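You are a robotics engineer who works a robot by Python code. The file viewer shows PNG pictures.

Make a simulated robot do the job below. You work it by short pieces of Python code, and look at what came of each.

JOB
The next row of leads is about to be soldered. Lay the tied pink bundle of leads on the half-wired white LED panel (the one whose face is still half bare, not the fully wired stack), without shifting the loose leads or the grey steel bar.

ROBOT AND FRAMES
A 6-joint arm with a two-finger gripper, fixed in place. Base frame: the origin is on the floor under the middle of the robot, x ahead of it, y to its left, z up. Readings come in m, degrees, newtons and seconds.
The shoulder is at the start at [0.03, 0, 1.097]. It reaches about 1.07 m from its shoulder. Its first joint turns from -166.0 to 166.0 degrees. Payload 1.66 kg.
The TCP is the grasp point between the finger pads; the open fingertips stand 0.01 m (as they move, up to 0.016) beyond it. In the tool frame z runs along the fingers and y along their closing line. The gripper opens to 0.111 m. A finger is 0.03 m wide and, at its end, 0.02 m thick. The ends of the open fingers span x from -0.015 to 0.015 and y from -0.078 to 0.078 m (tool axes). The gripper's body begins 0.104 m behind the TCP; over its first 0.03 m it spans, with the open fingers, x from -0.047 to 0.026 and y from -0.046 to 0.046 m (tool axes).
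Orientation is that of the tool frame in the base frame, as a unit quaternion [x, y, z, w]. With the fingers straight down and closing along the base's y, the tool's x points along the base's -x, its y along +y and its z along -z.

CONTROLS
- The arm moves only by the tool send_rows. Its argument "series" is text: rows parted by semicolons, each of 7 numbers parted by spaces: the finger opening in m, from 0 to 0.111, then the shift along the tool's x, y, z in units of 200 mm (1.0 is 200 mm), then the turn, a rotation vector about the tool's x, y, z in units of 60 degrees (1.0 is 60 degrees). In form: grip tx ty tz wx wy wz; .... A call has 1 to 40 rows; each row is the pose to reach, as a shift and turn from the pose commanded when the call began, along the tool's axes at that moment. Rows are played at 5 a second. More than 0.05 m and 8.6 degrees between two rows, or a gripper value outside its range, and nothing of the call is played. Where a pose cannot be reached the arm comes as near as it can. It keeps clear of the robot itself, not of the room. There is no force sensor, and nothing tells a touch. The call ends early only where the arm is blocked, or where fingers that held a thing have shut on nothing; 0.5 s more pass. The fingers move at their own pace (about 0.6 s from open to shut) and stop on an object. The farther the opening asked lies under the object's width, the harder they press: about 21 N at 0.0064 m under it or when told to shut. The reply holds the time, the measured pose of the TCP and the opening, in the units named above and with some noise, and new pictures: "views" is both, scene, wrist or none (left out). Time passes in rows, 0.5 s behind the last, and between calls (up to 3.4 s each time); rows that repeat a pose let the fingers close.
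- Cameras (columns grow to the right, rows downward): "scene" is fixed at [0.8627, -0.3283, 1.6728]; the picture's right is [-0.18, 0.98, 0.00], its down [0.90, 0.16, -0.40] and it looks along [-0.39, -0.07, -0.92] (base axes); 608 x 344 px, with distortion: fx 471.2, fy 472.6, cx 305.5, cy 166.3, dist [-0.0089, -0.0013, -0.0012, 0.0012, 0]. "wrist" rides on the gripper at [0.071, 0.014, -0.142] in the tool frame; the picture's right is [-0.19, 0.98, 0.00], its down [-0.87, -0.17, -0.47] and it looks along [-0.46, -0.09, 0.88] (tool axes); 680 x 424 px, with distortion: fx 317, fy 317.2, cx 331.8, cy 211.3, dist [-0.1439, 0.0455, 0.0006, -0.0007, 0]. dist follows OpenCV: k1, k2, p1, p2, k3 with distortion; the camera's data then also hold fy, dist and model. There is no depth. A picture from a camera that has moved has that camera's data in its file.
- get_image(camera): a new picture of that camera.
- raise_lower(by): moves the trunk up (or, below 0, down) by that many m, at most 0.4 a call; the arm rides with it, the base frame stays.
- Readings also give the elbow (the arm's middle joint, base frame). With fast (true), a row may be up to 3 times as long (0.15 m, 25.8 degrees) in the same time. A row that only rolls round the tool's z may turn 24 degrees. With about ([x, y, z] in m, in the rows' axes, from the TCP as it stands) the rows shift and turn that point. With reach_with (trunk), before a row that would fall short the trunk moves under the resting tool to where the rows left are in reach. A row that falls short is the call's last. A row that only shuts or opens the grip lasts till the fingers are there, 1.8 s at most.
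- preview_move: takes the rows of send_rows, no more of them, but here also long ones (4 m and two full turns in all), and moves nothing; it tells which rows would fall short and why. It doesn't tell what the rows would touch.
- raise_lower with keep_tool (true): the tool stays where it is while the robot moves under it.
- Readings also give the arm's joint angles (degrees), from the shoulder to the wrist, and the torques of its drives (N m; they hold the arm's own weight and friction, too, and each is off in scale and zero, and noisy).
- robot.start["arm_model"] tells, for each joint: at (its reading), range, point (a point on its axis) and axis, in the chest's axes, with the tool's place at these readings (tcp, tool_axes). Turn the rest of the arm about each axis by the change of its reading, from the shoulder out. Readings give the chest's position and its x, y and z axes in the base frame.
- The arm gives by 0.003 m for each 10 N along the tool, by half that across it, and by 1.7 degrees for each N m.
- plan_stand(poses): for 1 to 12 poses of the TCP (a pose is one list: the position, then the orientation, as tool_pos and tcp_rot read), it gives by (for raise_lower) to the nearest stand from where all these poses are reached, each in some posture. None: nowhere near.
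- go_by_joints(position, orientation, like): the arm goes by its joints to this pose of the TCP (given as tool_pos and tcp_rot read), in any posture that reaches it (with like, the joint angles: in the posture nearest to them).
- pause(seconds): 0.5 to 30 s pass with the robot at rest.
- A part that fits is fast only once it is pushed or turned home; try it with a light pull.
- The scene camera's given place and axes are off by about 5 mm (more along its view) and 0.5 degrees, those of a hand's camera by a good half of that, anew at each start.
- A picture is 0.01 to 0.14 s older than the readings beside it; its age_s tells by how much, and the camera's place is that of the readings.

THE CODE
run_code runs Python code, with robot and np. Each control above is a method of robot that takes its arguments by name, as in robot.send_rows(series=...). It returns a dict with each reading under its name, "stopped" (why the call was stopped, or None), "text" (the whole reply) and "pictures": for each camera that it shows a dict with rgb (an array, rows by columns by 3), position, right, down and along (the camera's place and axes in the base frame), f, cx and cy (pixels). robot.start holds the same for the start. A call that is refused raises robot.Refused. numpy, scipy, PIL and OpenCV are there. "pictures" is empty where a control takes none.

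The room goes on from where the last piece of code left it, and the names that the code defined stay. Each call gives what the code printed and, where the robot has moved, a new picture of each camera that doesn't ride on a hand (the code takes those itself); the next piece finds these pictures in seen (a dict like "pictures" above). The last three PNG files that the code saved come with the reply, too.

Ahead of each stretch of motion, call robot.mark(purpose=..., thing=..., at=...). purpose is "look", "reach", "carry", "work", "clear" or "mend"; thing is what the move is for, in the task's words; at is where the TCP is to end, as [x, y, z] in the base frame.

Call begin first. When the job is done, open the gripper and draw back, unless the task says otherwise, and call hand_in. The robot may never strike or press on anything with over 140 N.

Request:
begin()

```text
The code runs in /workdir/runs/start0.
t: 0.0
tool_pos: [0.5592, -0.2662, 0.9821]
tcp_rot: [0.0, 1.0, 0.0, 0.0]
grip_width: 0.1107
joint angles: [26.7, 32.0, 0.0, 121.8, 0.0, 90.0, -26.7]
joint torques: [-0.08, -27.87, 1.22, -14.19, 0.26, 0.24, -0.01]
elbow: [0.204, -0.0904, 1.4141]
trunk travel left (down, up): [-0.094, 0.496]
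chest position: [-0.001, 0.0006, 1.097]
chest axes: [[1.0, 0.0002, 0.0], [-0.0002, 1.0, 0.0], [0.0, 0.0, 1.0]]
at 0 s; pictures: scene
```

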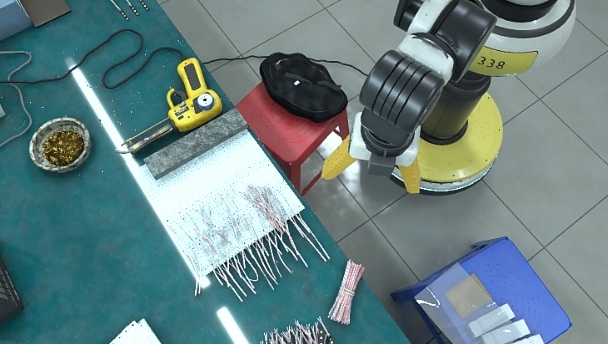

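```python
from PIL import Image
import cv2
print({k:(v if k not in('pictures',) else list(v.keys())) for k,v in robot.start.items()})
s=robot.get_image(camera='scene')
print(s.keys())
p=s['pictures']['scene']; print({k:v for k,v in p.items() if k!='rgb'})
Image.fromarray(p['rgb']).resize((1824,1032),Image.LANCZOS).save('scene0.png')
w=robot.get_image(camera='wrist')
pw=w['pictures']['wrist']; print({k:v for k,v in pw.items() if k!='rgb'})
Image.fromarray(pw['rgb']).resize((1360,848),Image.LANCZOS).save('wrist0.png')
```

```text
{'stopped': None, 'text': 't: 0.0\ntool_pos: [0.5592, -0.2662, 0.9821]\ntcp_rot: [0.0, 1.0, 0.0, 0.0]\ngrip_width: 0.1107\njoint angles: [26.7, 32.0, 0.0, 121.8, 0.0, 90.0, -26.7]\njoint torques: [-0.08, -27.87, 1.22, -14.19, 0.26, 0.24, -0.01]\nelbow: [0.204, -0.0904, 1.4141]\ntrunk travel left (down, up): [-0.094, 0.496]\nchest position: [-0.001, 0.0006, 1.097]\nchest axes: [[1.0, 0.0002, 0.0], [-0.0002, 1.0, 0.0], [0.0, 0.0, 1.0]]', 't': 0.0, 'tool_pos': [0.5592, -0.2662, 0.9821], 'tcp_rot': [0.0, 1.0, 0.0, 0.0], 'grip_width': 0.1107, 'joint angles': [26.7, 32.0, 0.0, 121.8, 0.0, 90.0, -26.7], 'joint torques': [-0.08, -27.87, 1.22, -14.19, 0.26, 0.24, -0.01], 'elbow': [0.204, -0.0904, 1.4141], 'trunk travel left (down, up)': [-0.094, 0.496], 'chest position': [-0.001, 0.0006, 1.097], 'chest axes': [[1.0, 0.0002, 0.0], [-0.0002, 1.0, 0.0], [0.0, 0.0, 1.0]], 'pictures': ['scene', 'wrist'], 'arm_model': {'at': [26.71, 32.04, 0.0, 121.83, 0.0, 90.0, -26.72], 'range': [[-164.0, 164.0], [-52.0, 84.0], [0.0, 0.0], [28.0, 167.0], [-164.0, 164.0], [-115.0, 115.0], [-172.0, 172.0]], 'point': [[0.03, 0.0, -0.1675], [0.03, 0.0, 0.0], [0.0832, -0.0268, 0.0952], [0.2074, -0.0893, 0.3174], [0.4697, -0.2213, 0.1351], [0.5591, -0.2662, 0.1351], [0.5591, -0.2662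, 0.0701]], 'axis': [[0.0, 0.0, -1.0], [0.0, 0.0, 0.0], [0.0, 0.0, 0.0], [0.0, 0.0, 0.0], [0.8933, -0.4495, 0.0], [0.4495, 0.8933, -0.0001], [0.0, -0.0001, -1.0]], 'slides': [False, False, False, False, False, False, False], 'tcp': [0.5591, -0.2662, -0.1148], 'tool_axes': [[-1.0, -0.0001, 0.0], [-0.0002, 1.0, -0.0001], [0.0, -0.0001, -1.0]]}}
dict_keys(['stopped', 'text', 'taken', 'pictures'])
{'position': array([ 0.8627, -0.3283,  1.6728]), 'right': array([-0.1773,  0.9841,  0.    ]), 'down': array([ 0.902 ,  0.1625, -0.4   ]), 'along': array([-0.3937, -0.0709, -0.9165]), 'f': 471.2, 'cx': 305.5, 'cy': 166.3, 'fy': 472.6, 'dist': array([-0.0089, -0.0013, -0.0012,  0.0012,  0.    ]), 'model': 'radial', 'age_s': 0.054}
{'position': array([ 0.4886, -0.2525,  1.1239]), 'right': array([ 1.894e-01,  9.819e-01, -4.000e-04]), 'down': array([ 0.8668, -0.1669,  0.47  ]), 'along': array([ 0.4615, -0.0893, -0.8826]), 'f': 317.0, 'cx': 331.8, 'cy': 211.3, 'fy': 317.2, 'dist': array([-0.1439,  0.0455,  0.0006, -0.0007,  0.    ]), 'model': 'radial', 'age_s': 0.041}
at 0 s; pictures: scene0.png, wrist0.png
```

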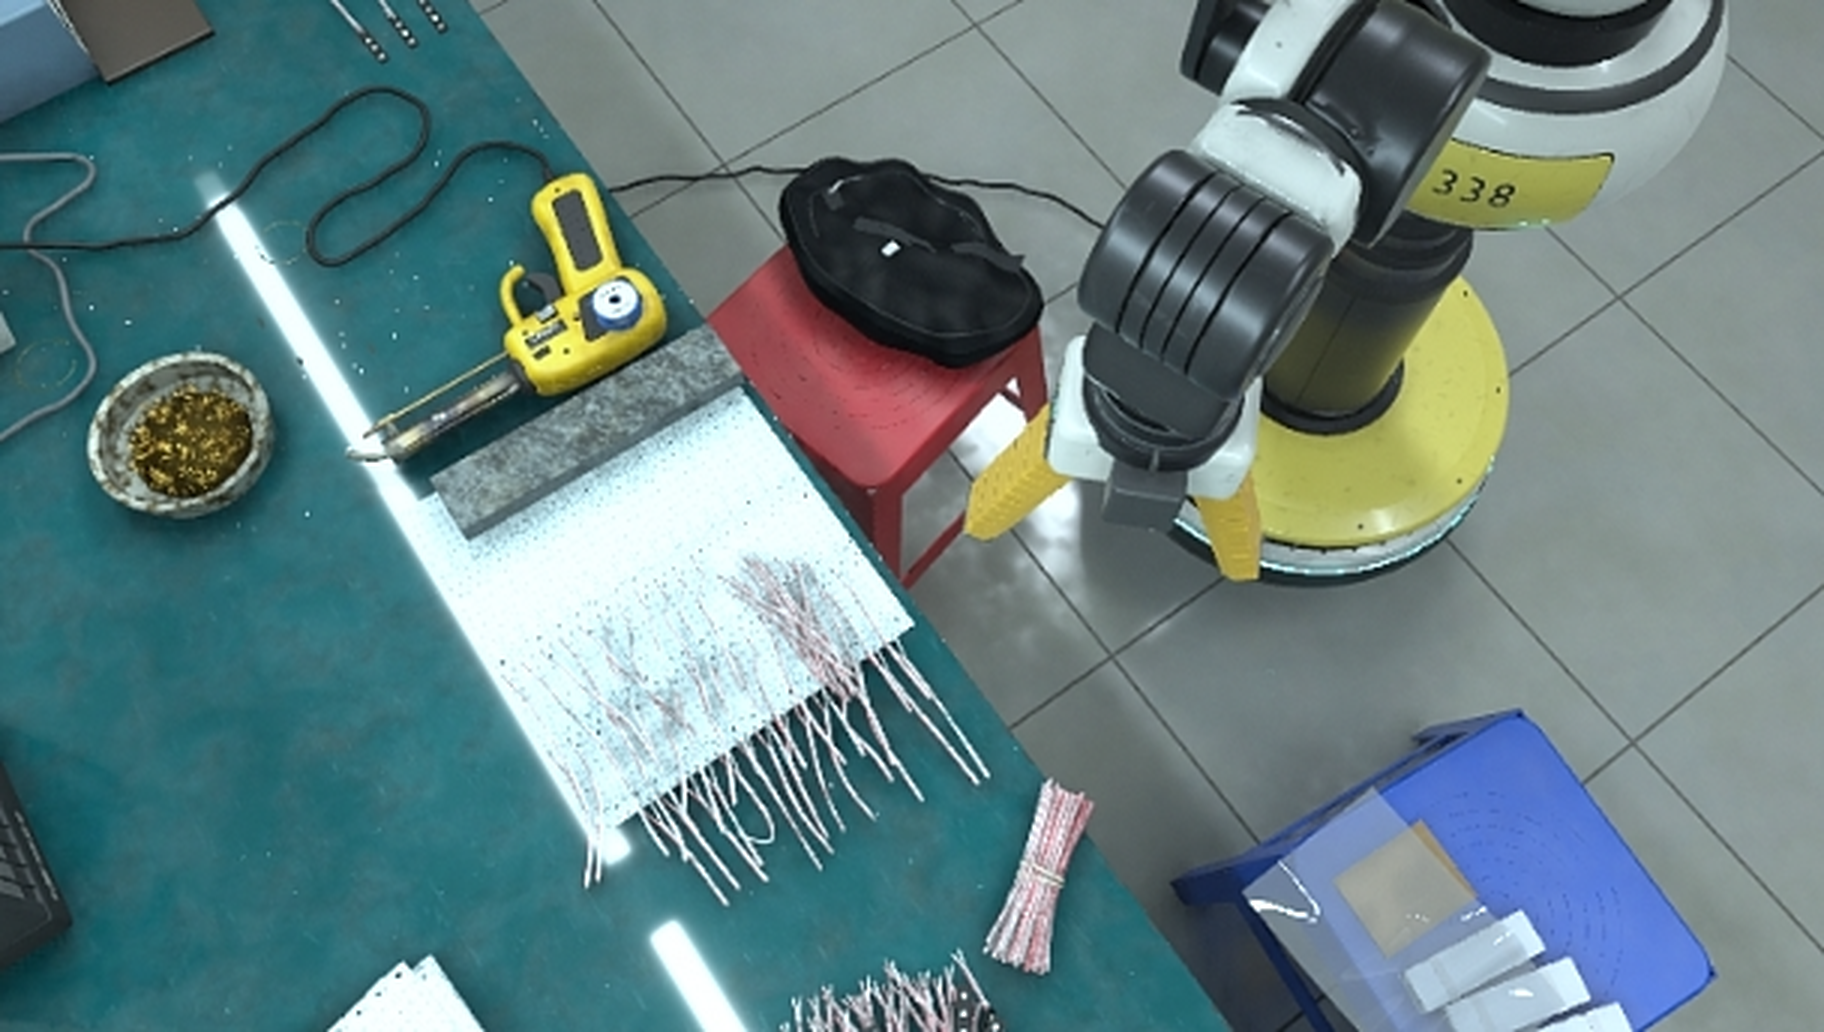

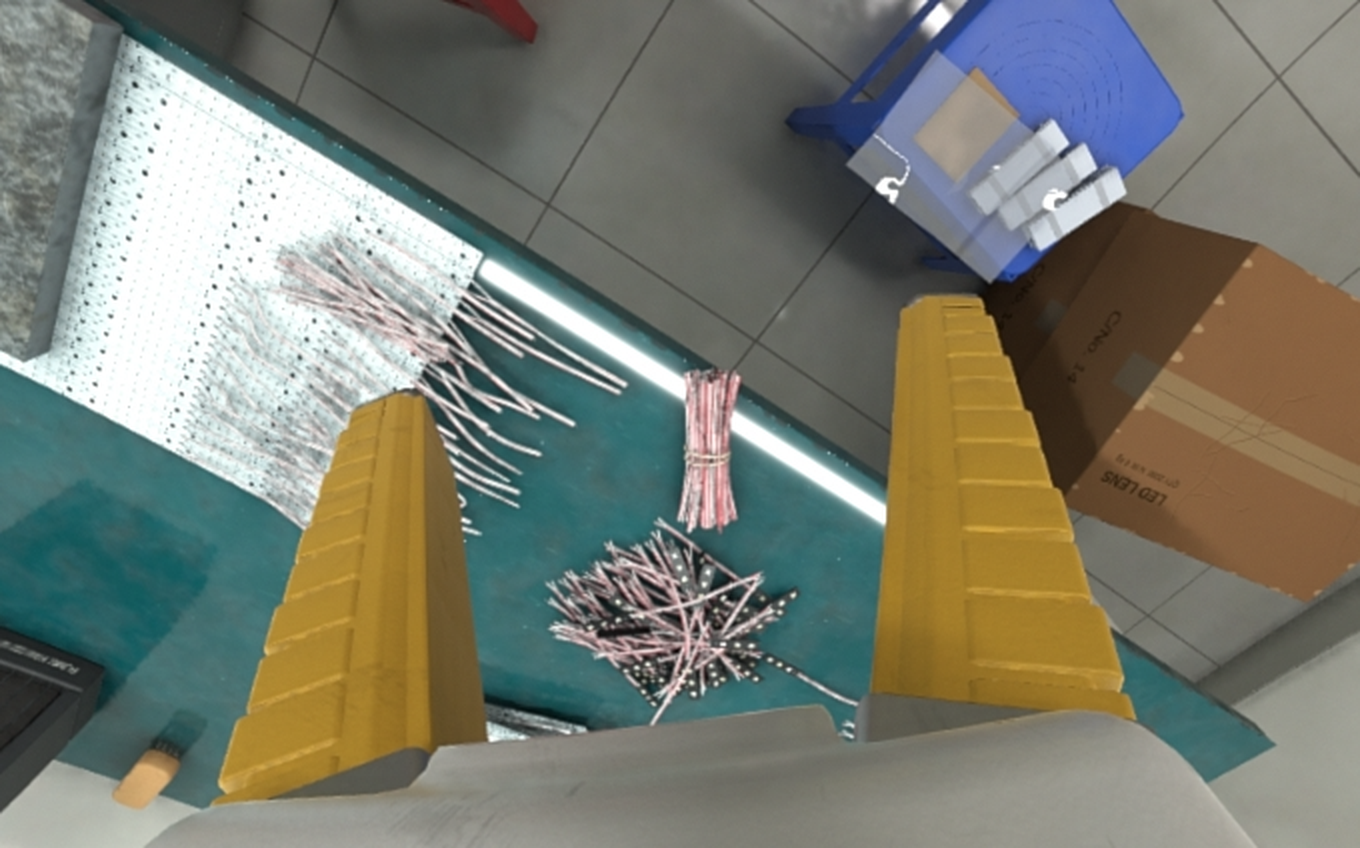

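```python
from scipy.spatial.transform import Rotation as Rot
def K(p): return np.array([[p['f'],0,p['cx']],[0,p.get('fy',p['f']),p['cy']],[0,0,1.]])
def Rm(p): return np.array([p['right'],p['down'],p['along']]).T
def ray(p,u,v):
    n=cv2.undistortPointsIter(np.array([[[u,v]]],float),K(p),np.array(p['dist'],float),None,None,(3,100,1e-9))[0,0]
    d=Rm(p)@np.array([n[0],n[1],1]); return np.array(p['position']),d/np.linalg.norm(d)
def onz(p,u,v,z):
    o,d=ray(p,u,v); return o+d*(z-o[2])/d[2]
def proj(p,X):
    X=np.atleast_2d(X).astype(float); c=(X-p['position'])@Rm(p)
    return cv2.projectPoints(c,np.zeros(3),np.zeros(3),K(p),np.array(p['dist'],float))[0][:,0]
def tri(obs):
    A=np.zeros((3,3));b=np.zeros(3);rs=[]
    for p,u,v in obs:
        o,d=ray(p,u,v);M=np.eye(3)-np.outer(d,d);A+=M;b+=M@o;rs.append((o,M))
    X=np.linalg.solve(A,b);return X,[round(float(np.linalg.norm(M@(X-o))),4) for o,M in rs]
def crop(p,x0,y0,x1,y1,s,name,step=10,gamma=1.0):
    im=p['rgb'] if isinstance(p,dict) else p
    im=(255*(im[y0:y1,x0:x1]/255.)**gamma).astype(np.uint8)
    im=cv2.resize(im,None,fx=s,fy=s,interpolation=cv2.INTER_CUBIC).copy()
    for x in range((x0//step+1)*step,x1,step):
        X=int((x-x0+.5)*s);cv2.line(im,(X,0),(X,8),(255,255,0),1);cv2.putText(im,str(x),(X-12,22),0,.4,(255,255,0),1)
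    for y in range((y0//step+1)*step,y1,step):
        Y=int((y-y0+.5)*s);cv2.line(im,(0,Y),(8,Y),(255,255,0),1);cv2.putText(im,str(y),(10,Y+4),0,.4,(255,255,0),1)
    Image.fromarray(im).save(name)
def avg(cam,n=8):
    ps=[robot.get_image(camera=cam)['pictures'][cam] for i in range(n)]
    q=dict(ps[0]); q['rgb']=np.mean([x['rgb'] for x in ps],0).round().astype(np.uint8)
    for k in('position','right','down','along'): q[k]=np.mean([x[k] for x in ps],0)
    return q
S0=avg('scene');W0=avg('wrist')
crop(S0,130,95,340,310,5,'a.png',gamma=2)
crop(W0,0,0,330,280,4,'b.png',step=20,gamma=2)
crop(S0,300,245,390,344,9,'c.png')
```

```text
at 0 s; pictures: a.png, b.png, c.png
```

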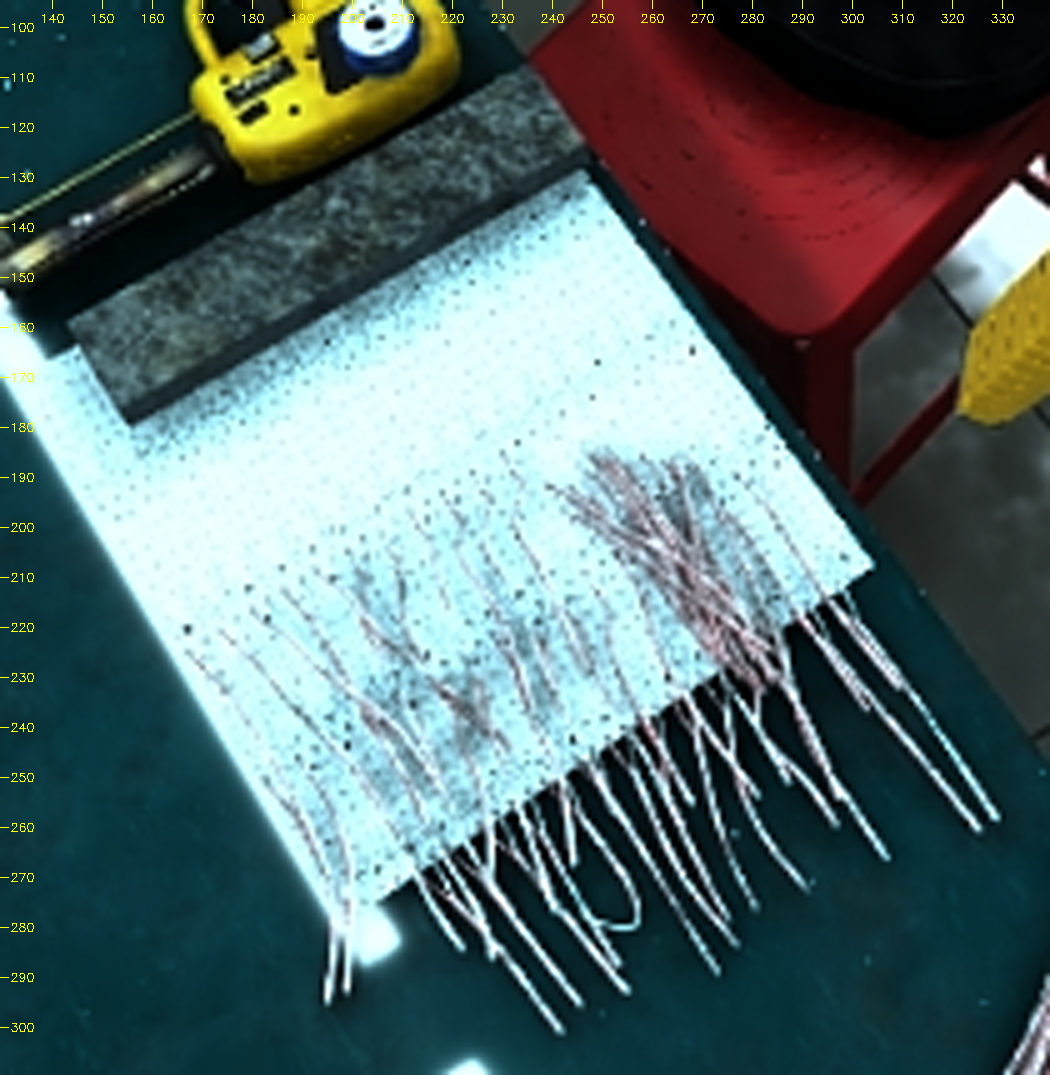

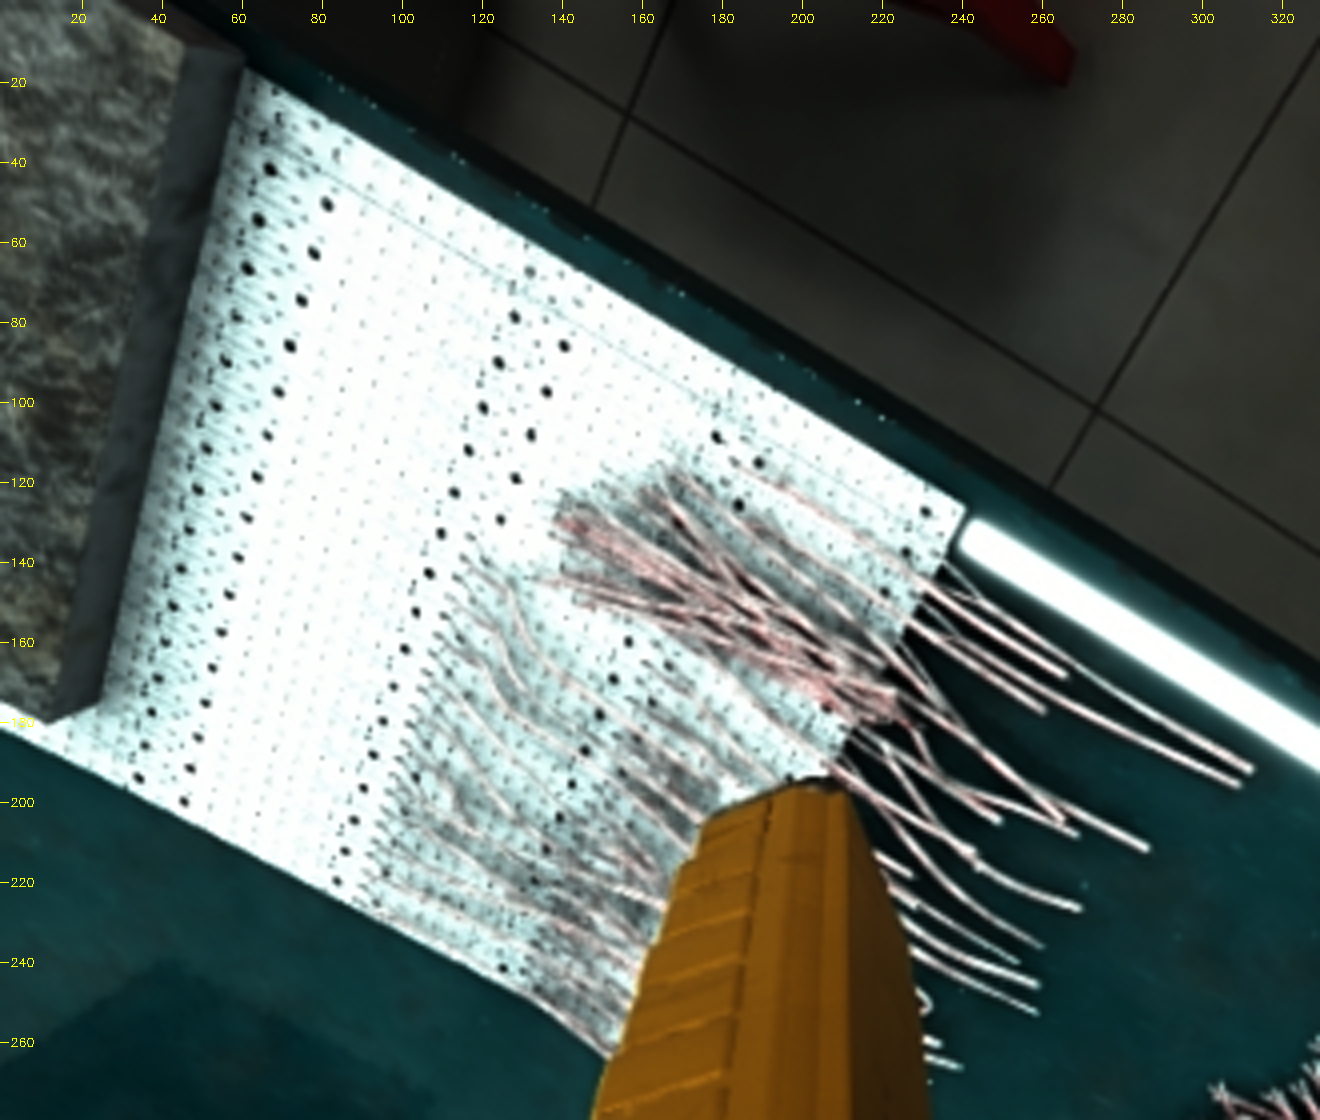

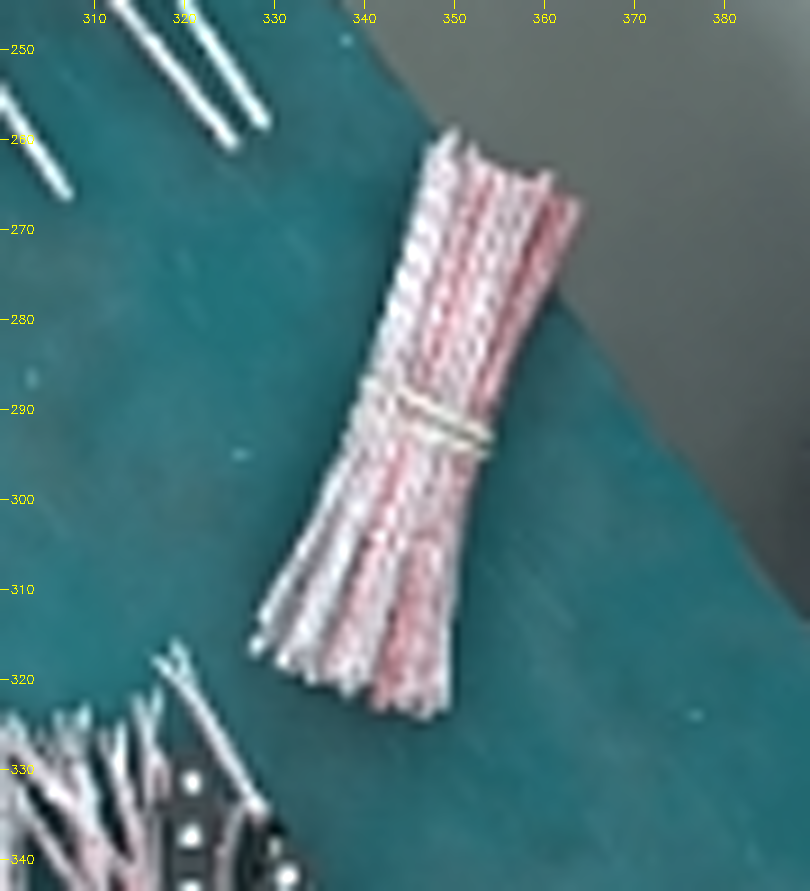

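```python
crop(W0,310,170,410,280,8,'c.png')
pairs={'panel corner':((304.2,207.8),(240.8,126.3)),
'lead tip1':((329,258.5),(312.5,192)),'lead tip2':((325.5,260.5),(309.5,195.7)),'lead tip3':((307,266.2),(286.5,211.7)),
'panel/bar':((246.5,128.5),(61,16.5)),'bar far bottom':((155.5,179.8),(24.5,174.5)),
'tie':((346.5,290.5),(353.5,229))}
for k,(a,b) in pairs.items(): print(k,*tri([(S0,*a),(W0,*b)]))
```

```text
panel corner [ 0.55301636 -0.38457011  0.72946125] [0.0029, 0.0029]
lead tip1 [ 0.65267473 -0.31467918  0.74519534] [0.0045, 0.0045]
lead tip2 [ 0.65766888 -0.32041744  0.74379103] [0.005, 0.005]
lead tip3 [ 0.67527054 -0.35556815  0.74371697] [0.004, 0.004]
panel/bar [ 0.38616538 -0.55080993  0.72841986] [0.0028, 0.0028]
bar far bottom [ 0.5481525  -0.71180714  0.73925886] [0.0016, 0.0016]
tie [ 0.70993331 -0.27136321  0.7601265 ] [0.0056, 0.0056]
at 0 s; pictures: c.png
```

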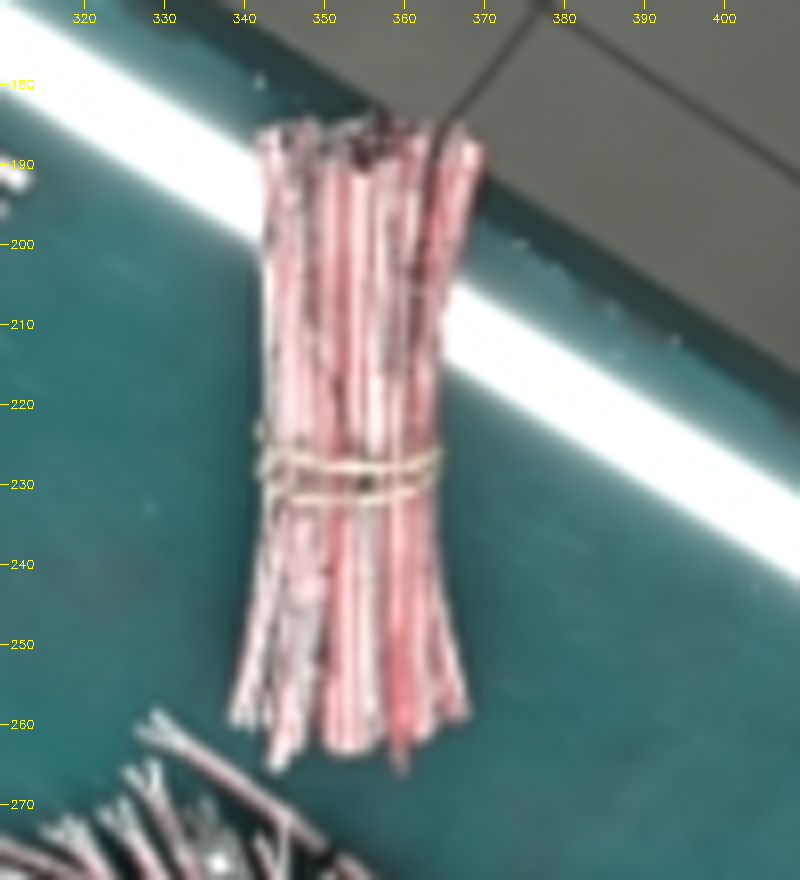

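```python
def ortho(p,c,ang,half,z,res=0.0005,gamma=1.0,step=0.02):
    # image right = direction ang, image up = ang+90
    a=np.radians(ang);e1=np.array([np.cos(a),np.sin(a),0]);e2=np.array([-np.sin(a),np.cos(a),0])
    us=np.arange(-half[0],half[0],res);vs=np.arange(half[1],-half[1],-res)
    U,V=np.meshgrid(us,vs);X=np.array([c[0],c[1],z])+U[...,None]*e1+V[...,None]*e2
    cc=(X-p['position'])@Rm(p);x=cc[...,0]/cc[...,2];y=cc[...,1]/cc[...,2];k1,k2,p1,p2,k3=p['dist'];r=x*x+y*y
    f=1+k1*r+k2*r*r;xd=x*f+2*p1*x*y+p2*(r+2*x*x);yd=y*f+p1*(r+2*y*y)+2*p2*x*y
    im=cv2.remap(p['rgb'],(xd*p['f']+p['cx']).astype('f4'),(yd*p['fy']+p['cy']).astype('f4'),cv2.INTER_CUBIC)
    im=(255*(im/255.)**gamma).astype(np.uint8)
    for u in np.arange(-round(half[0]/step)*step,half[0],step):
        Xp=int((u+half[0])/res);cv2.line(im,(Xp,0),(Xp,8),(255,255,0),1);cv2.putText(im,'%d'%round(u*1000),(Xp-12,22),0,.35,(255,128,0),1)
    for v in np.arange(-round(half[1]/step)*step,half[1],step):
        Yp=int((half[1]-v)/res);cv2.line(im,(0,Yp),(8,Yp),(255,255,0),1);cv2.putText(im,'%d'%round(v*1000),(10,Yp+4),0,.35,(255,128,0),1)
    cv2.drawMarker(im,(int(half[0]/res),int(half[1]/res)),(255,0,0),cv2.MARKER_CROSS,14,1)
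    return im
Image.fromarray(np.hstack([ortho(p,(0.55,-0.55),45,(0.2,0.2),0.737,gamma=2) for p in(S0,W0)])).save('a.png')
Image.fromarray(np.hstack([ortho(p,(0.71,-0.271),0,(0.1,0.1),0.755,res=.00025) for p in(S0,W0)])).save('b.png')
```

```text
at 0 s; pictures: a.png, b.png
```

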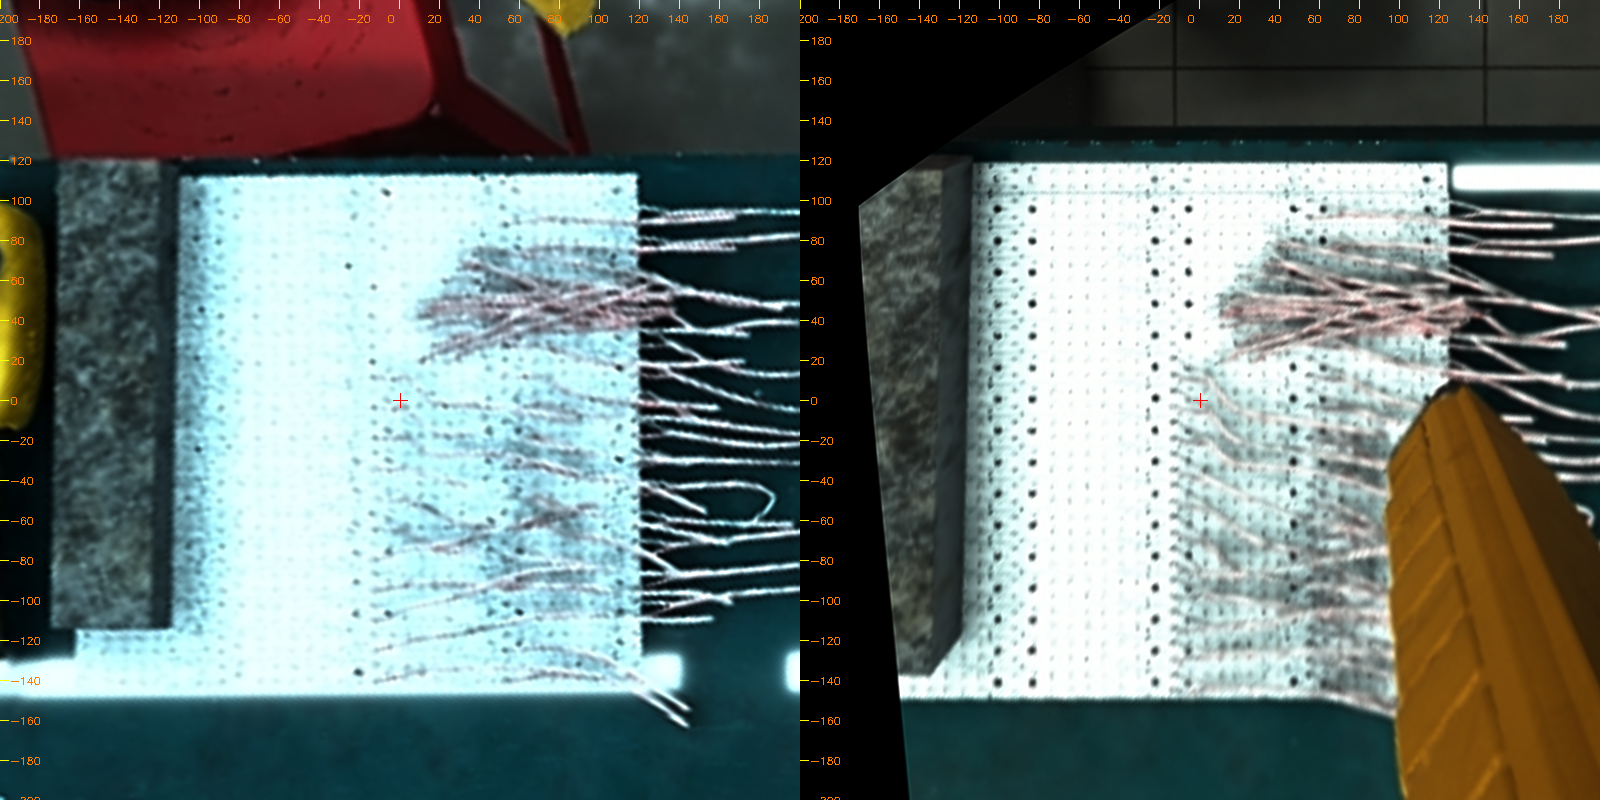

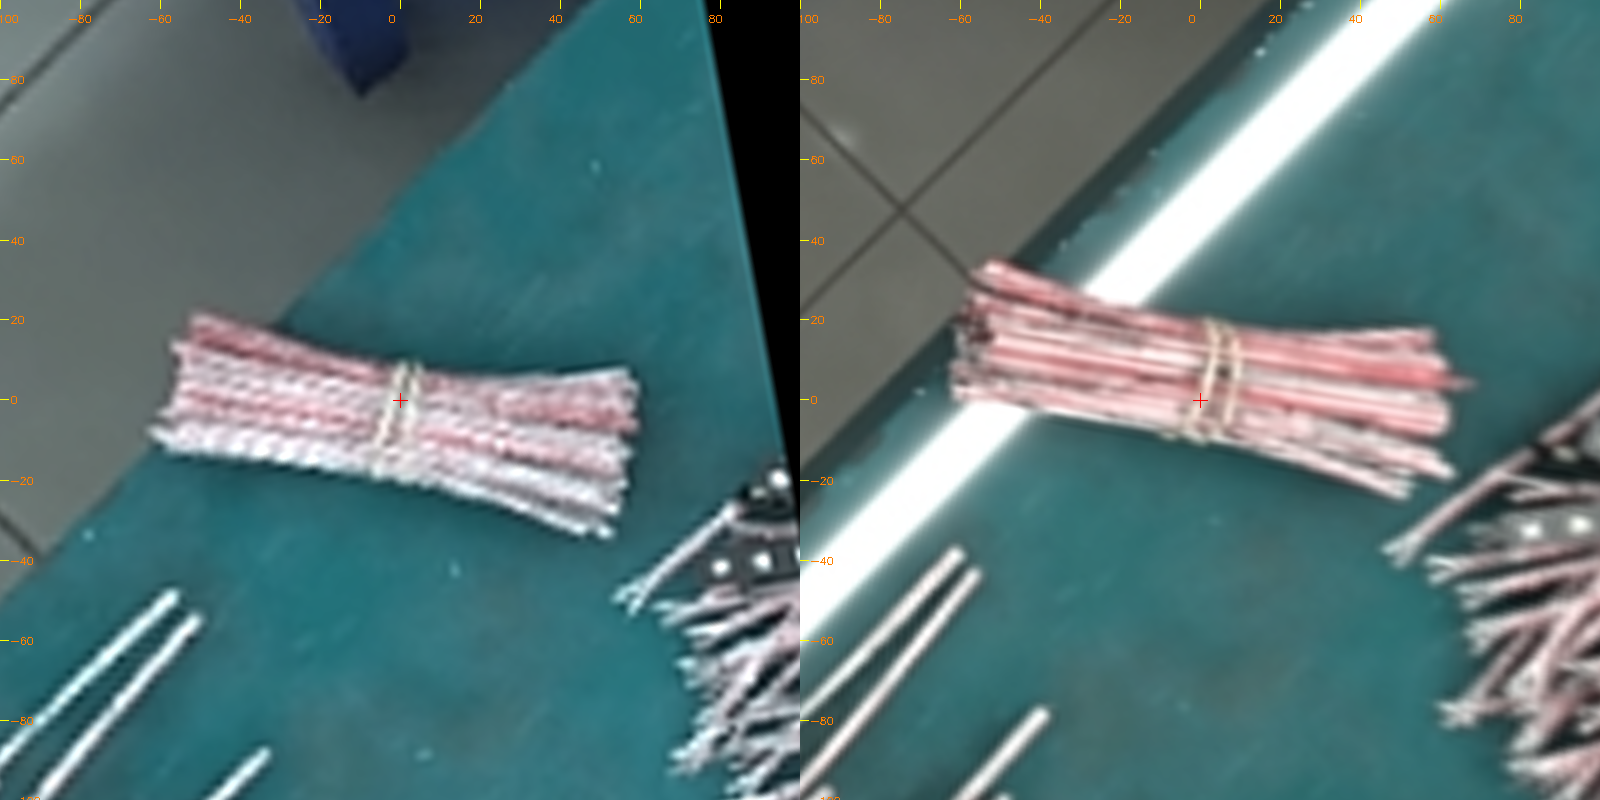

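```python
R0=Rot.from_quat([0,1,0,0])
def Ry(yaw): return Rot.from_euler('z',yaw,degrees=True)*R0
cmd={'p':np.array([0.5592,-0.2662,0.9821]),'yaw':0.0,'g':0.111}
def rows_of(poses):
    Rc=Ry(cmd['yaw']);out=[]
    for p,yaw,g in poses:
        t=Rc.inv().apply(np.array(p)-cmd['p'])/0.2
        w=(Rc.inv()*Ry(yaw)).as_rotvec(degrees=True)/60
        out.append('%.4f '%g+' '.join('%.5f'%x for x in list(t)+list(w)))
    return '; '.join(out)
def ease(n):
    s=np.arange(1,n+1)/n; return (1-np.cos(np.pi*s))/2
def line(p,yaw,g,n):
    p=np.array(p,float)
    return [(cmd['p']+(p-cmd['p'])*s,cmd['yaw']+(yaw-cmd['yaw'])*s,g) for s in ease(n)]
def play(poses,views='both'):
    r=robot.send_rows(series=rows_of(poses),views=views)
    cmd.update(p=np.array(poses[-1][0],float),yaw=poses[-1][1],g=poses[-1][2])
    print(r['text'],'\nstopped:',r['stopped']);return r
print(robot.plan_stand(poses=[[0.712,-0.268,0.75]+list(Ry(-9.5).as_quat()),[0.515,-0.605,0.75]+list(Ry(-45).as_quat()),[0.712,-0.268,0.85]+list(Ry(-9.5).as_quat())])['text'])
P=line([0.711,-0.268,0.835],-9.5,0.065,10)
pv=robot.preview_move(series=rows_of(P+[([0.711,-0.268,0.745],-9.5,0.065),([0.711,-0.268,0.85],-9.5,0.065),([0.515,-0.605,0.85],-45,0.065),([0.515,-0.605,0.745],-45,0.065)]))
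print(pv['text'])
```

```text
by: None
every row is in reach
at 0 s; pictures: scene
```

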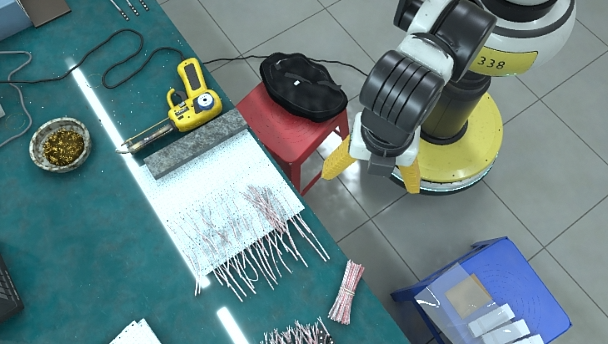

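```python
for ps in ([0.5592,-0.2662,0.9821,0,1,0,0],[0.712,-0.268,0.75]+list(Ry(-9.5).as_quat()),[0.515,-0.605,0.75]+list(Ry(-45).as_quat()),[0.712,-0.268,0.85]+list(Ry(-9.5).as_quat())):
    print(np.round(ps,3),robot.plan_stand(poses=[[float(x) for x in ps]]))
print(pv)
print(rows_of(P))
```

```text
[ 0.559 -0.266  0.982  0.     1.     0.     0.   ] {'stopped': None, 'text': 'by: 0.0', 'by': 0.0, 'pictures': {}}
[ 0.712 -0.268  0.75   0.083  0.997  0.     0.   ] {'stopped': None, 'text': 'by: 0.0', 'by': 0.0, 'pictures': {}}
[ 0.515 -0.605  0.75   0.383  0.924  0.     0.   ] {'stopped': None, 'text': 'by: None', 'by': None, 'pictures': {}}
[ 0.712 -0.268  0.85   0.083  0.997  0.     0.   ] {'stopped': None, 'text': 'by: 0.0', 'by': 0.0, 'pictures': {}}
{'stopped': None, 'text': 'every row is in reach', 'every row is in reach': '', 'pictures': {}}
0.0650 -0.01857 -0.00022 0.01800 0.00000 0.00000 0.00387; 0.0650 -0.07248 -0.00086 0.07023 0.00000 0.00000 0.01512; 0.0650 -0.15644 -0.00185 0.15159 0.00000 0.00000 0.03263; 0.0650 -0.26223 -0.00311 0.25411 0.00000 0.00000 0.05470; 0.0650 -0.37950 -0.00450 0.36775 0.00000 0.00000 0.07917; 0.0650 -0.49677 -0.00589 0.48139 0.00000 0.00000 0.10363; 0.0650 -0.60256 -0.00715 0.58391 0.00000 0.00000 0.12570; 0.0650 -0.68652 -0.00814 0.66527 0.00000 0.00000 0.14321; 0.0650 -0.74043 -0.00878 0.71750 0.00000 0.00000 0.15446; 0.0650 -0.75900 -0.00900 0.73550 0.00000 0.00000 0.15833
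at 0 s; pictures: scene
```

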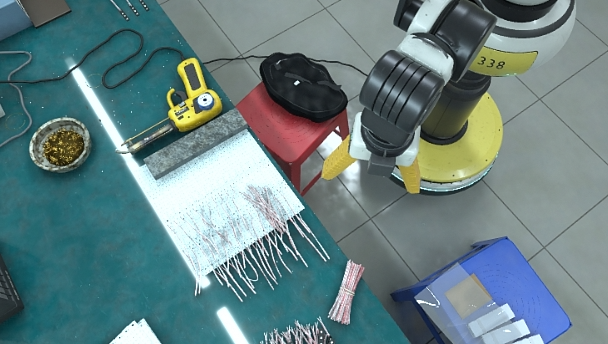

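```python
e1=np.array([1,1,0])/2**.5;e2=np.array([-1,1,0])/2**.5
def uv(u,v,z): return np.array([0.55,-0.55,z])+u*e1+v*e2
for v in(-0.01,0,0.01,0.02):
    print(v,uv(-.063,v,.75).round(3),[robot.plan_stand(poses=[[float(x) for x in list(uv(-.063,v,z))+list(Ry(-45).as_quat())]])['by'] for z in(.745,.85)])
robot.mark(purpose='reach',thing='tied pink bundle of leads',at=[0.711,-0.268,0.752])
r=play(P,views='none')
W1=avg('wrist');S1=avg('scene')
Image.fromarray(W1['rgb']).resize((1360,848),Image.LANCZOS).save('a.png')
```

```text
-0.01 [ 0.513 -0.602  0.75 ] [0.0, 0.0]
0 [ 0.505 -0.595  0.75 ] [0.0, 0.0]
0.01 [ 0.498 -0.587  0.75 ] [0.0, 0.0]
0.02 [ 0.491 -0.58   0.75 ] [0.0, 0.0]
t: 2.5
tool_pos: [0.711, -0.2676, 0.8343]
tcp_rot: [0.08, 0.997, 0.002, -0.001]
grip_width: 0.0661
joint angles: [21.5, 63.9, 0.0, 120.8, 0.0, 90.2, -12.3]
joint torques: [0.33, -37.0, 1.26, -14.05, 0.31, 0.13, 0.03]
elbow: [0.3453, -0.1237, 1.2577]
joints allow a turn about the tool's z of: [180.0, -160.0]
trunk travel left (down, up): [-0.094, 0.496]
chest position: [-0.001, 0.0006, 1.097]
chest axes: [[1.0, 0.0, 0.0], [0.0, 1.0, 0.0], [0.0, 0.0, 1.0]] 
stopped: None
at 2 s; pictures: scene, a.png
```

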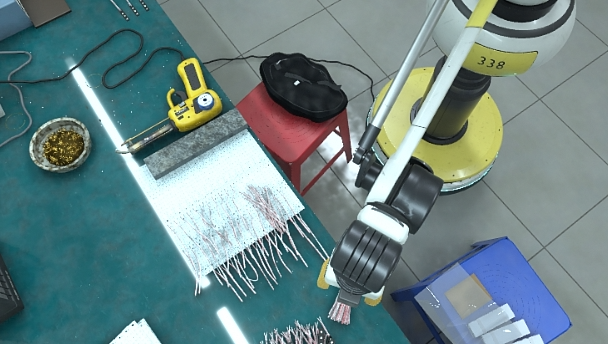

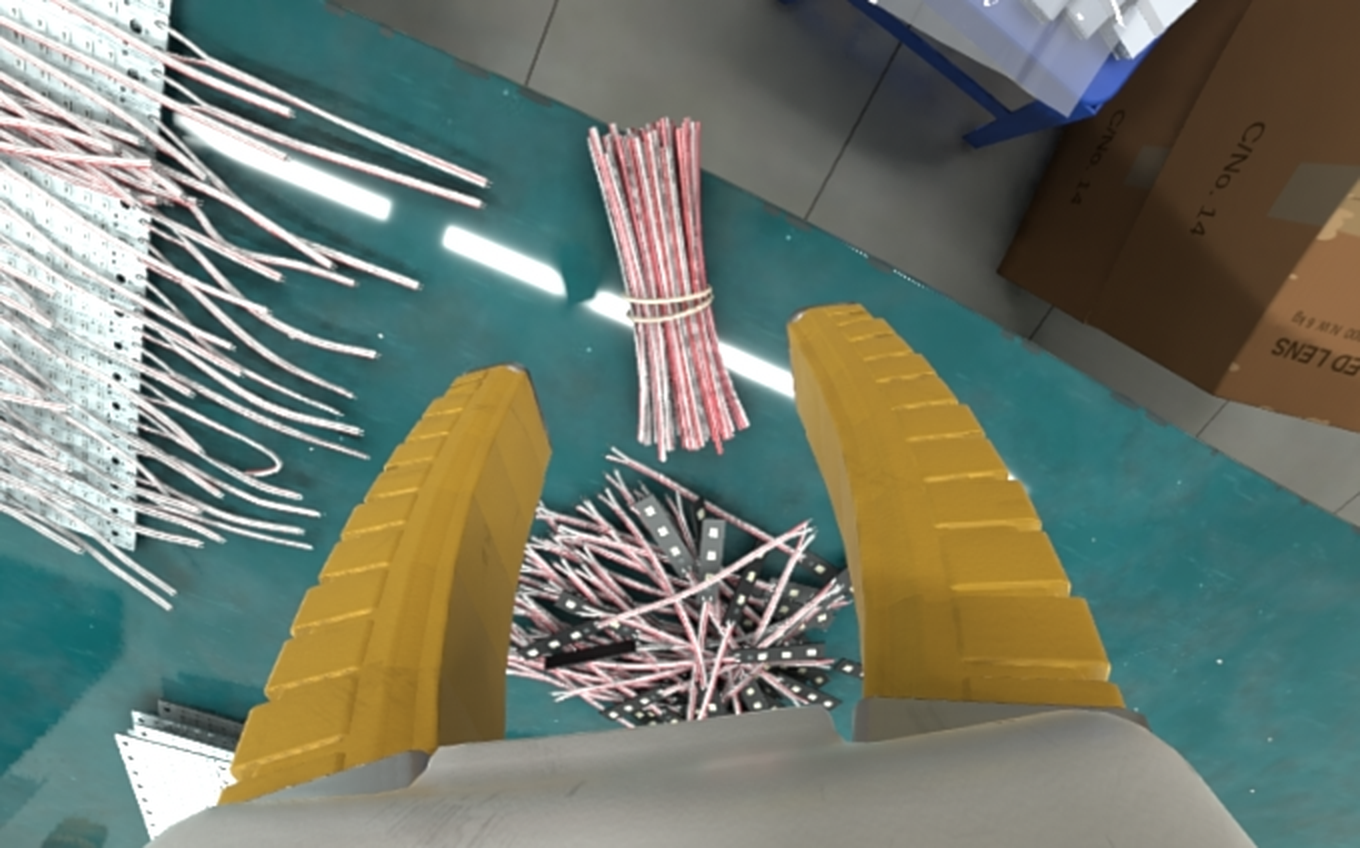

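```python
print({k:v for k,v in W1.items() if k!='rgb'})
crop(W1,230,30,420,250,5,'a.png')
crop(W0,260,160,410,280,7,'b.png')
Image.fromarray(np.hstack([ortho(p,(0.71,-0.271),0,(0.1,0.12),0.737,res=.00033) for p in(S0,W0,W1)])).save('c.png')
```

```text
{'position': array([ 0.6429, -0.2429,  0.9767]), 'right': array([ 3.437e-01,  9.390e-01, -3.000e-04]), 'down': array([ 0.8294, -0.3035,  0.469 ]), 'along': array([ 0.4403, -0.1615, -0.8832]), 'f': 317.0, 'cx': 331.8, 'cy': 211.3, 'fy': 317.2, 'dist': array([-0.1439,  0.0455,  0.0006, -0.0007,  0.    ]), 'model': 'radial', 'age_s': 0.048}
at 2 s; pictures: a.png, b.png, c.png
```

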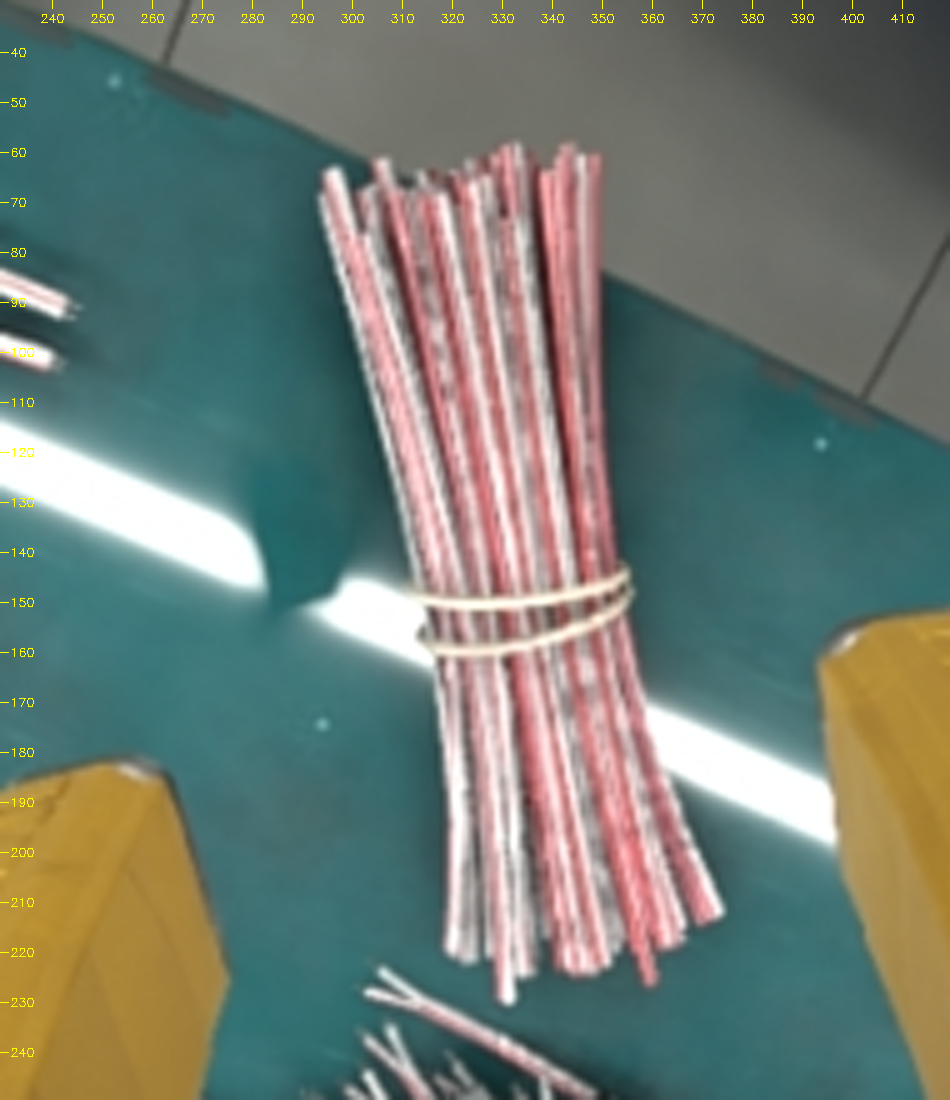

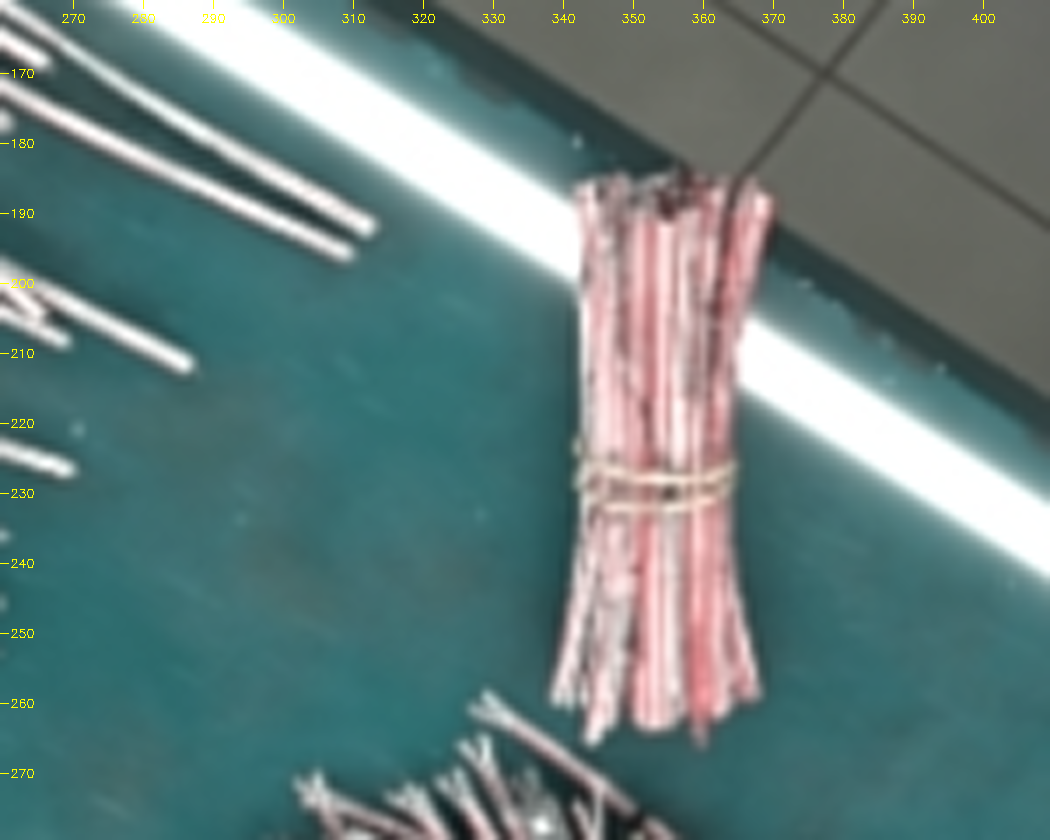

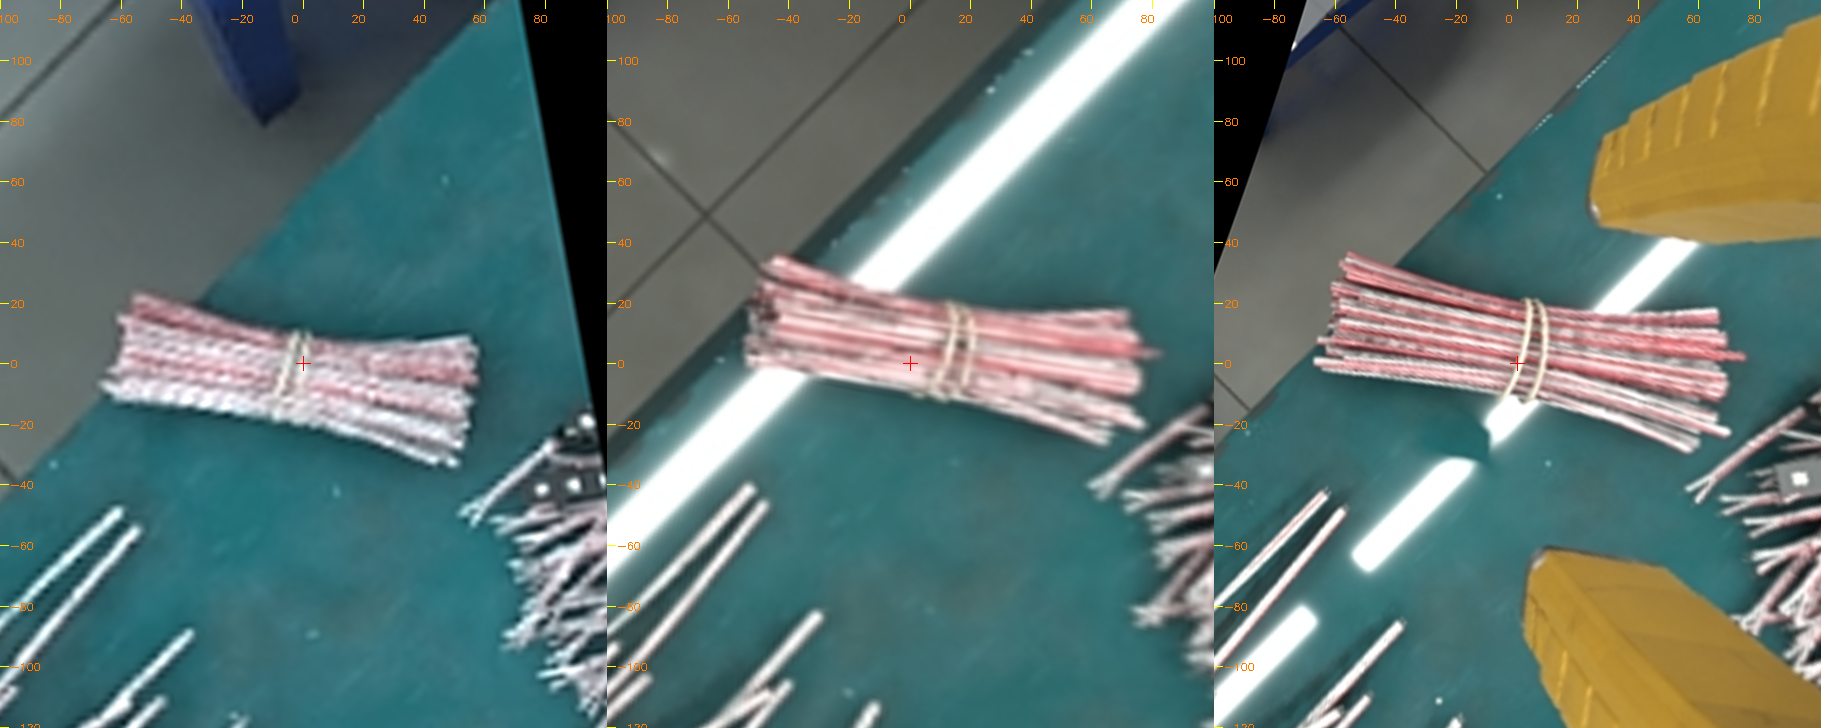

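```python
from scipy.optimize import least_squares
def blob(p,u,v,r=2,sign=1):
    g=p['rgb'].astype(float).mean(2)*sign;g=cv2.GaussianBlur(g,(0,0),.8)-cv2.GaussianBlur(g,(0,0),3)
    x,y=int(round(u)),int(round(v));w=g[y-r:y+r+1,x-r:x+r+1];j,i=np.unravel_index(w.argmax(),w.shape);x+=i-r;y+=j-r
    dx=(g[y,x-1]-g[y,x+1])/2/(g[y,x-1]-2*g[y,x]+g[y,x+1]);dy=(g[y-1,x]-g[y+1,x])/2/(g[y-1,x]-2*g[y,x]+g[y+1,x])
    return (round(x+dx,2),round(y+dy,2))
cams={'S0':S0,'W0':W0,'W1':W1}
F={'A':{'S0':(326.2,295),'W0':(328,233),'W1':(294,174.3)},'B':{'S0':(303,286.5),'W0':(270.6,220.8),'W1':(190,167.7)},
'C':{'S0':(338,249),'W0':(321.7,169.3),'W1':(252.5,45.6)},'D':{'W0':(386.5,213.7),'W1':(393.8,118.2)}}
for k in F: F[k]={c:blob(cams[c],*x) for c,x in F[k].items()}
print(F)
F.update({'t1':{'W0':(313,192.3),'W1':(243.5,91.5),'S0':(329.3,258.8)},'t2':{'W0':(310,196),'W1':(240.5,101.5),'S0':(325.7,261)},'t3':{'W0':(287,212),'W1':(209,143),'S0':(307,266.5)},
'h1':{'S0':(319,315.8),'W0':(328.7,258.5),'W1':(305.5,223.3)},'h2':{'S0':(316.8,317.6),'W0':(326.8,260.7),'W1':(302.7,227.5)},
'tie1':{'W0':(353.5,228),'W1':(333.5,150)},'tie2':{'W0':(353.5,232.3),'W1':(334.5,158.8)},'b1':{'W0':(359.7,266),'W1':(359.7,226.5)},'b2':{'W0':(344,265.8),'W1':(331,230)},
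'corner':{'S0':(304.2,207.8),'W0':(240.8,126.3)},'pb':{'S0':(246.5,128.5),'W0':(61,16.5)},'barfar':{'S0':(155.5,179.8),'W0':(24.5,174.5)}})
for k,f in F.items():
    if 'W1' in f: print(k,*tri([(cams[c],*f[c]) for c in('W0','W1')]))
for x in((377.5,170),(274,101.5),(156.5,28.5),(638.5,39.5)):
    X=onz(W0,*x,0);print('floor',X,proj(S0,X),proj(W1,X))
```

```text
{'A': {'S0': (np.float64(326.2), np.float64(295.05)), 'W0': (np.float64(328.18), np.float64(233.14)), 'W1': (np.float64(293.99), np.float64(174.37))}, 'B': {'S0': (np.float64(303.12), np.float64(286.63)), 'W0': (np.float64(270.92), np.float64(220.69)), 'W1': (np.float64(189.83), np.float64(167.47))}, 'C': {'S0': (np.float64(337.89), np.float64(249.05)), 'W0': (np.float64(321.97), np.float64(168.97)), 'W1': (np.float64(252.4), np.float64(45.79))}, 'D': {'W0': (np.float64(382.15), np.float64(217.14)), 'W1': (np.float64(393.78), np.float64(118.24))}}
A [ 0.71605988 -0.30103327  0.75065335] [0.0007, 0.0007]
B [ 0.68174724 -0.37402509  0.7513645 ] [0.0002, 0.0002]
C [ 0.62231324 -0.29077738  0.75152976] [0.0001, 0.0001]
D [ 0.69508865 -0.2229329   0.76970175] [0.0036, 0.0036]
t1 [ 0.646727   -0.30662859  0.76170559] [0.0006, 0.0006]
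t2 [ 0.65188811 -0.31187283  0.75983171] [0.0005, 0.0005]
t3 [ 0.66964685 -0.347154    0.75778531] [0.0004, 0.0004]
h1 [ 0.75946028 -0.30913517  0.74974672] [0.0005, 0.0005]
h2 [ 0.76149632 -0.31234106  0.75153654] [0.0005, 0.0005]
tie1 [ 0.70249729 -0.26434136  0.77072922] [0.0009, 0.0009]
tie2 [ 0.70802285 -0.26547936  0.77231704] [0.0007, 0.0007]
b1 [ 0.7653142  -0.26576994  0.77075902] [0.0006, 0.0006]
b2 [ 0.76157261 -0.28743829  0.76949964] [0.0006, 0.0006]
floor [ 0.93547551 -0.16326786  0.        ] [[352.68040838 406.41768757]] [[387.90803296 134.70201138]]
floor [ 0.61644682 -0.48089962  0.        ] [[274.99655275 287.68933457]] [[251.98987786  71.26263183]]
floor [ 0.29997795 -0.80191611  0.        ] [[209.09810091 188.60604486]] [[104.26819261   8.75540454]]
floor [0.62003867 0.79231179 0.        ] [[652.24378563 357.59687291]] [[ 785.79471396 -161.33923796]]
at 2 s; pictures: none, as the robot has not moved
```

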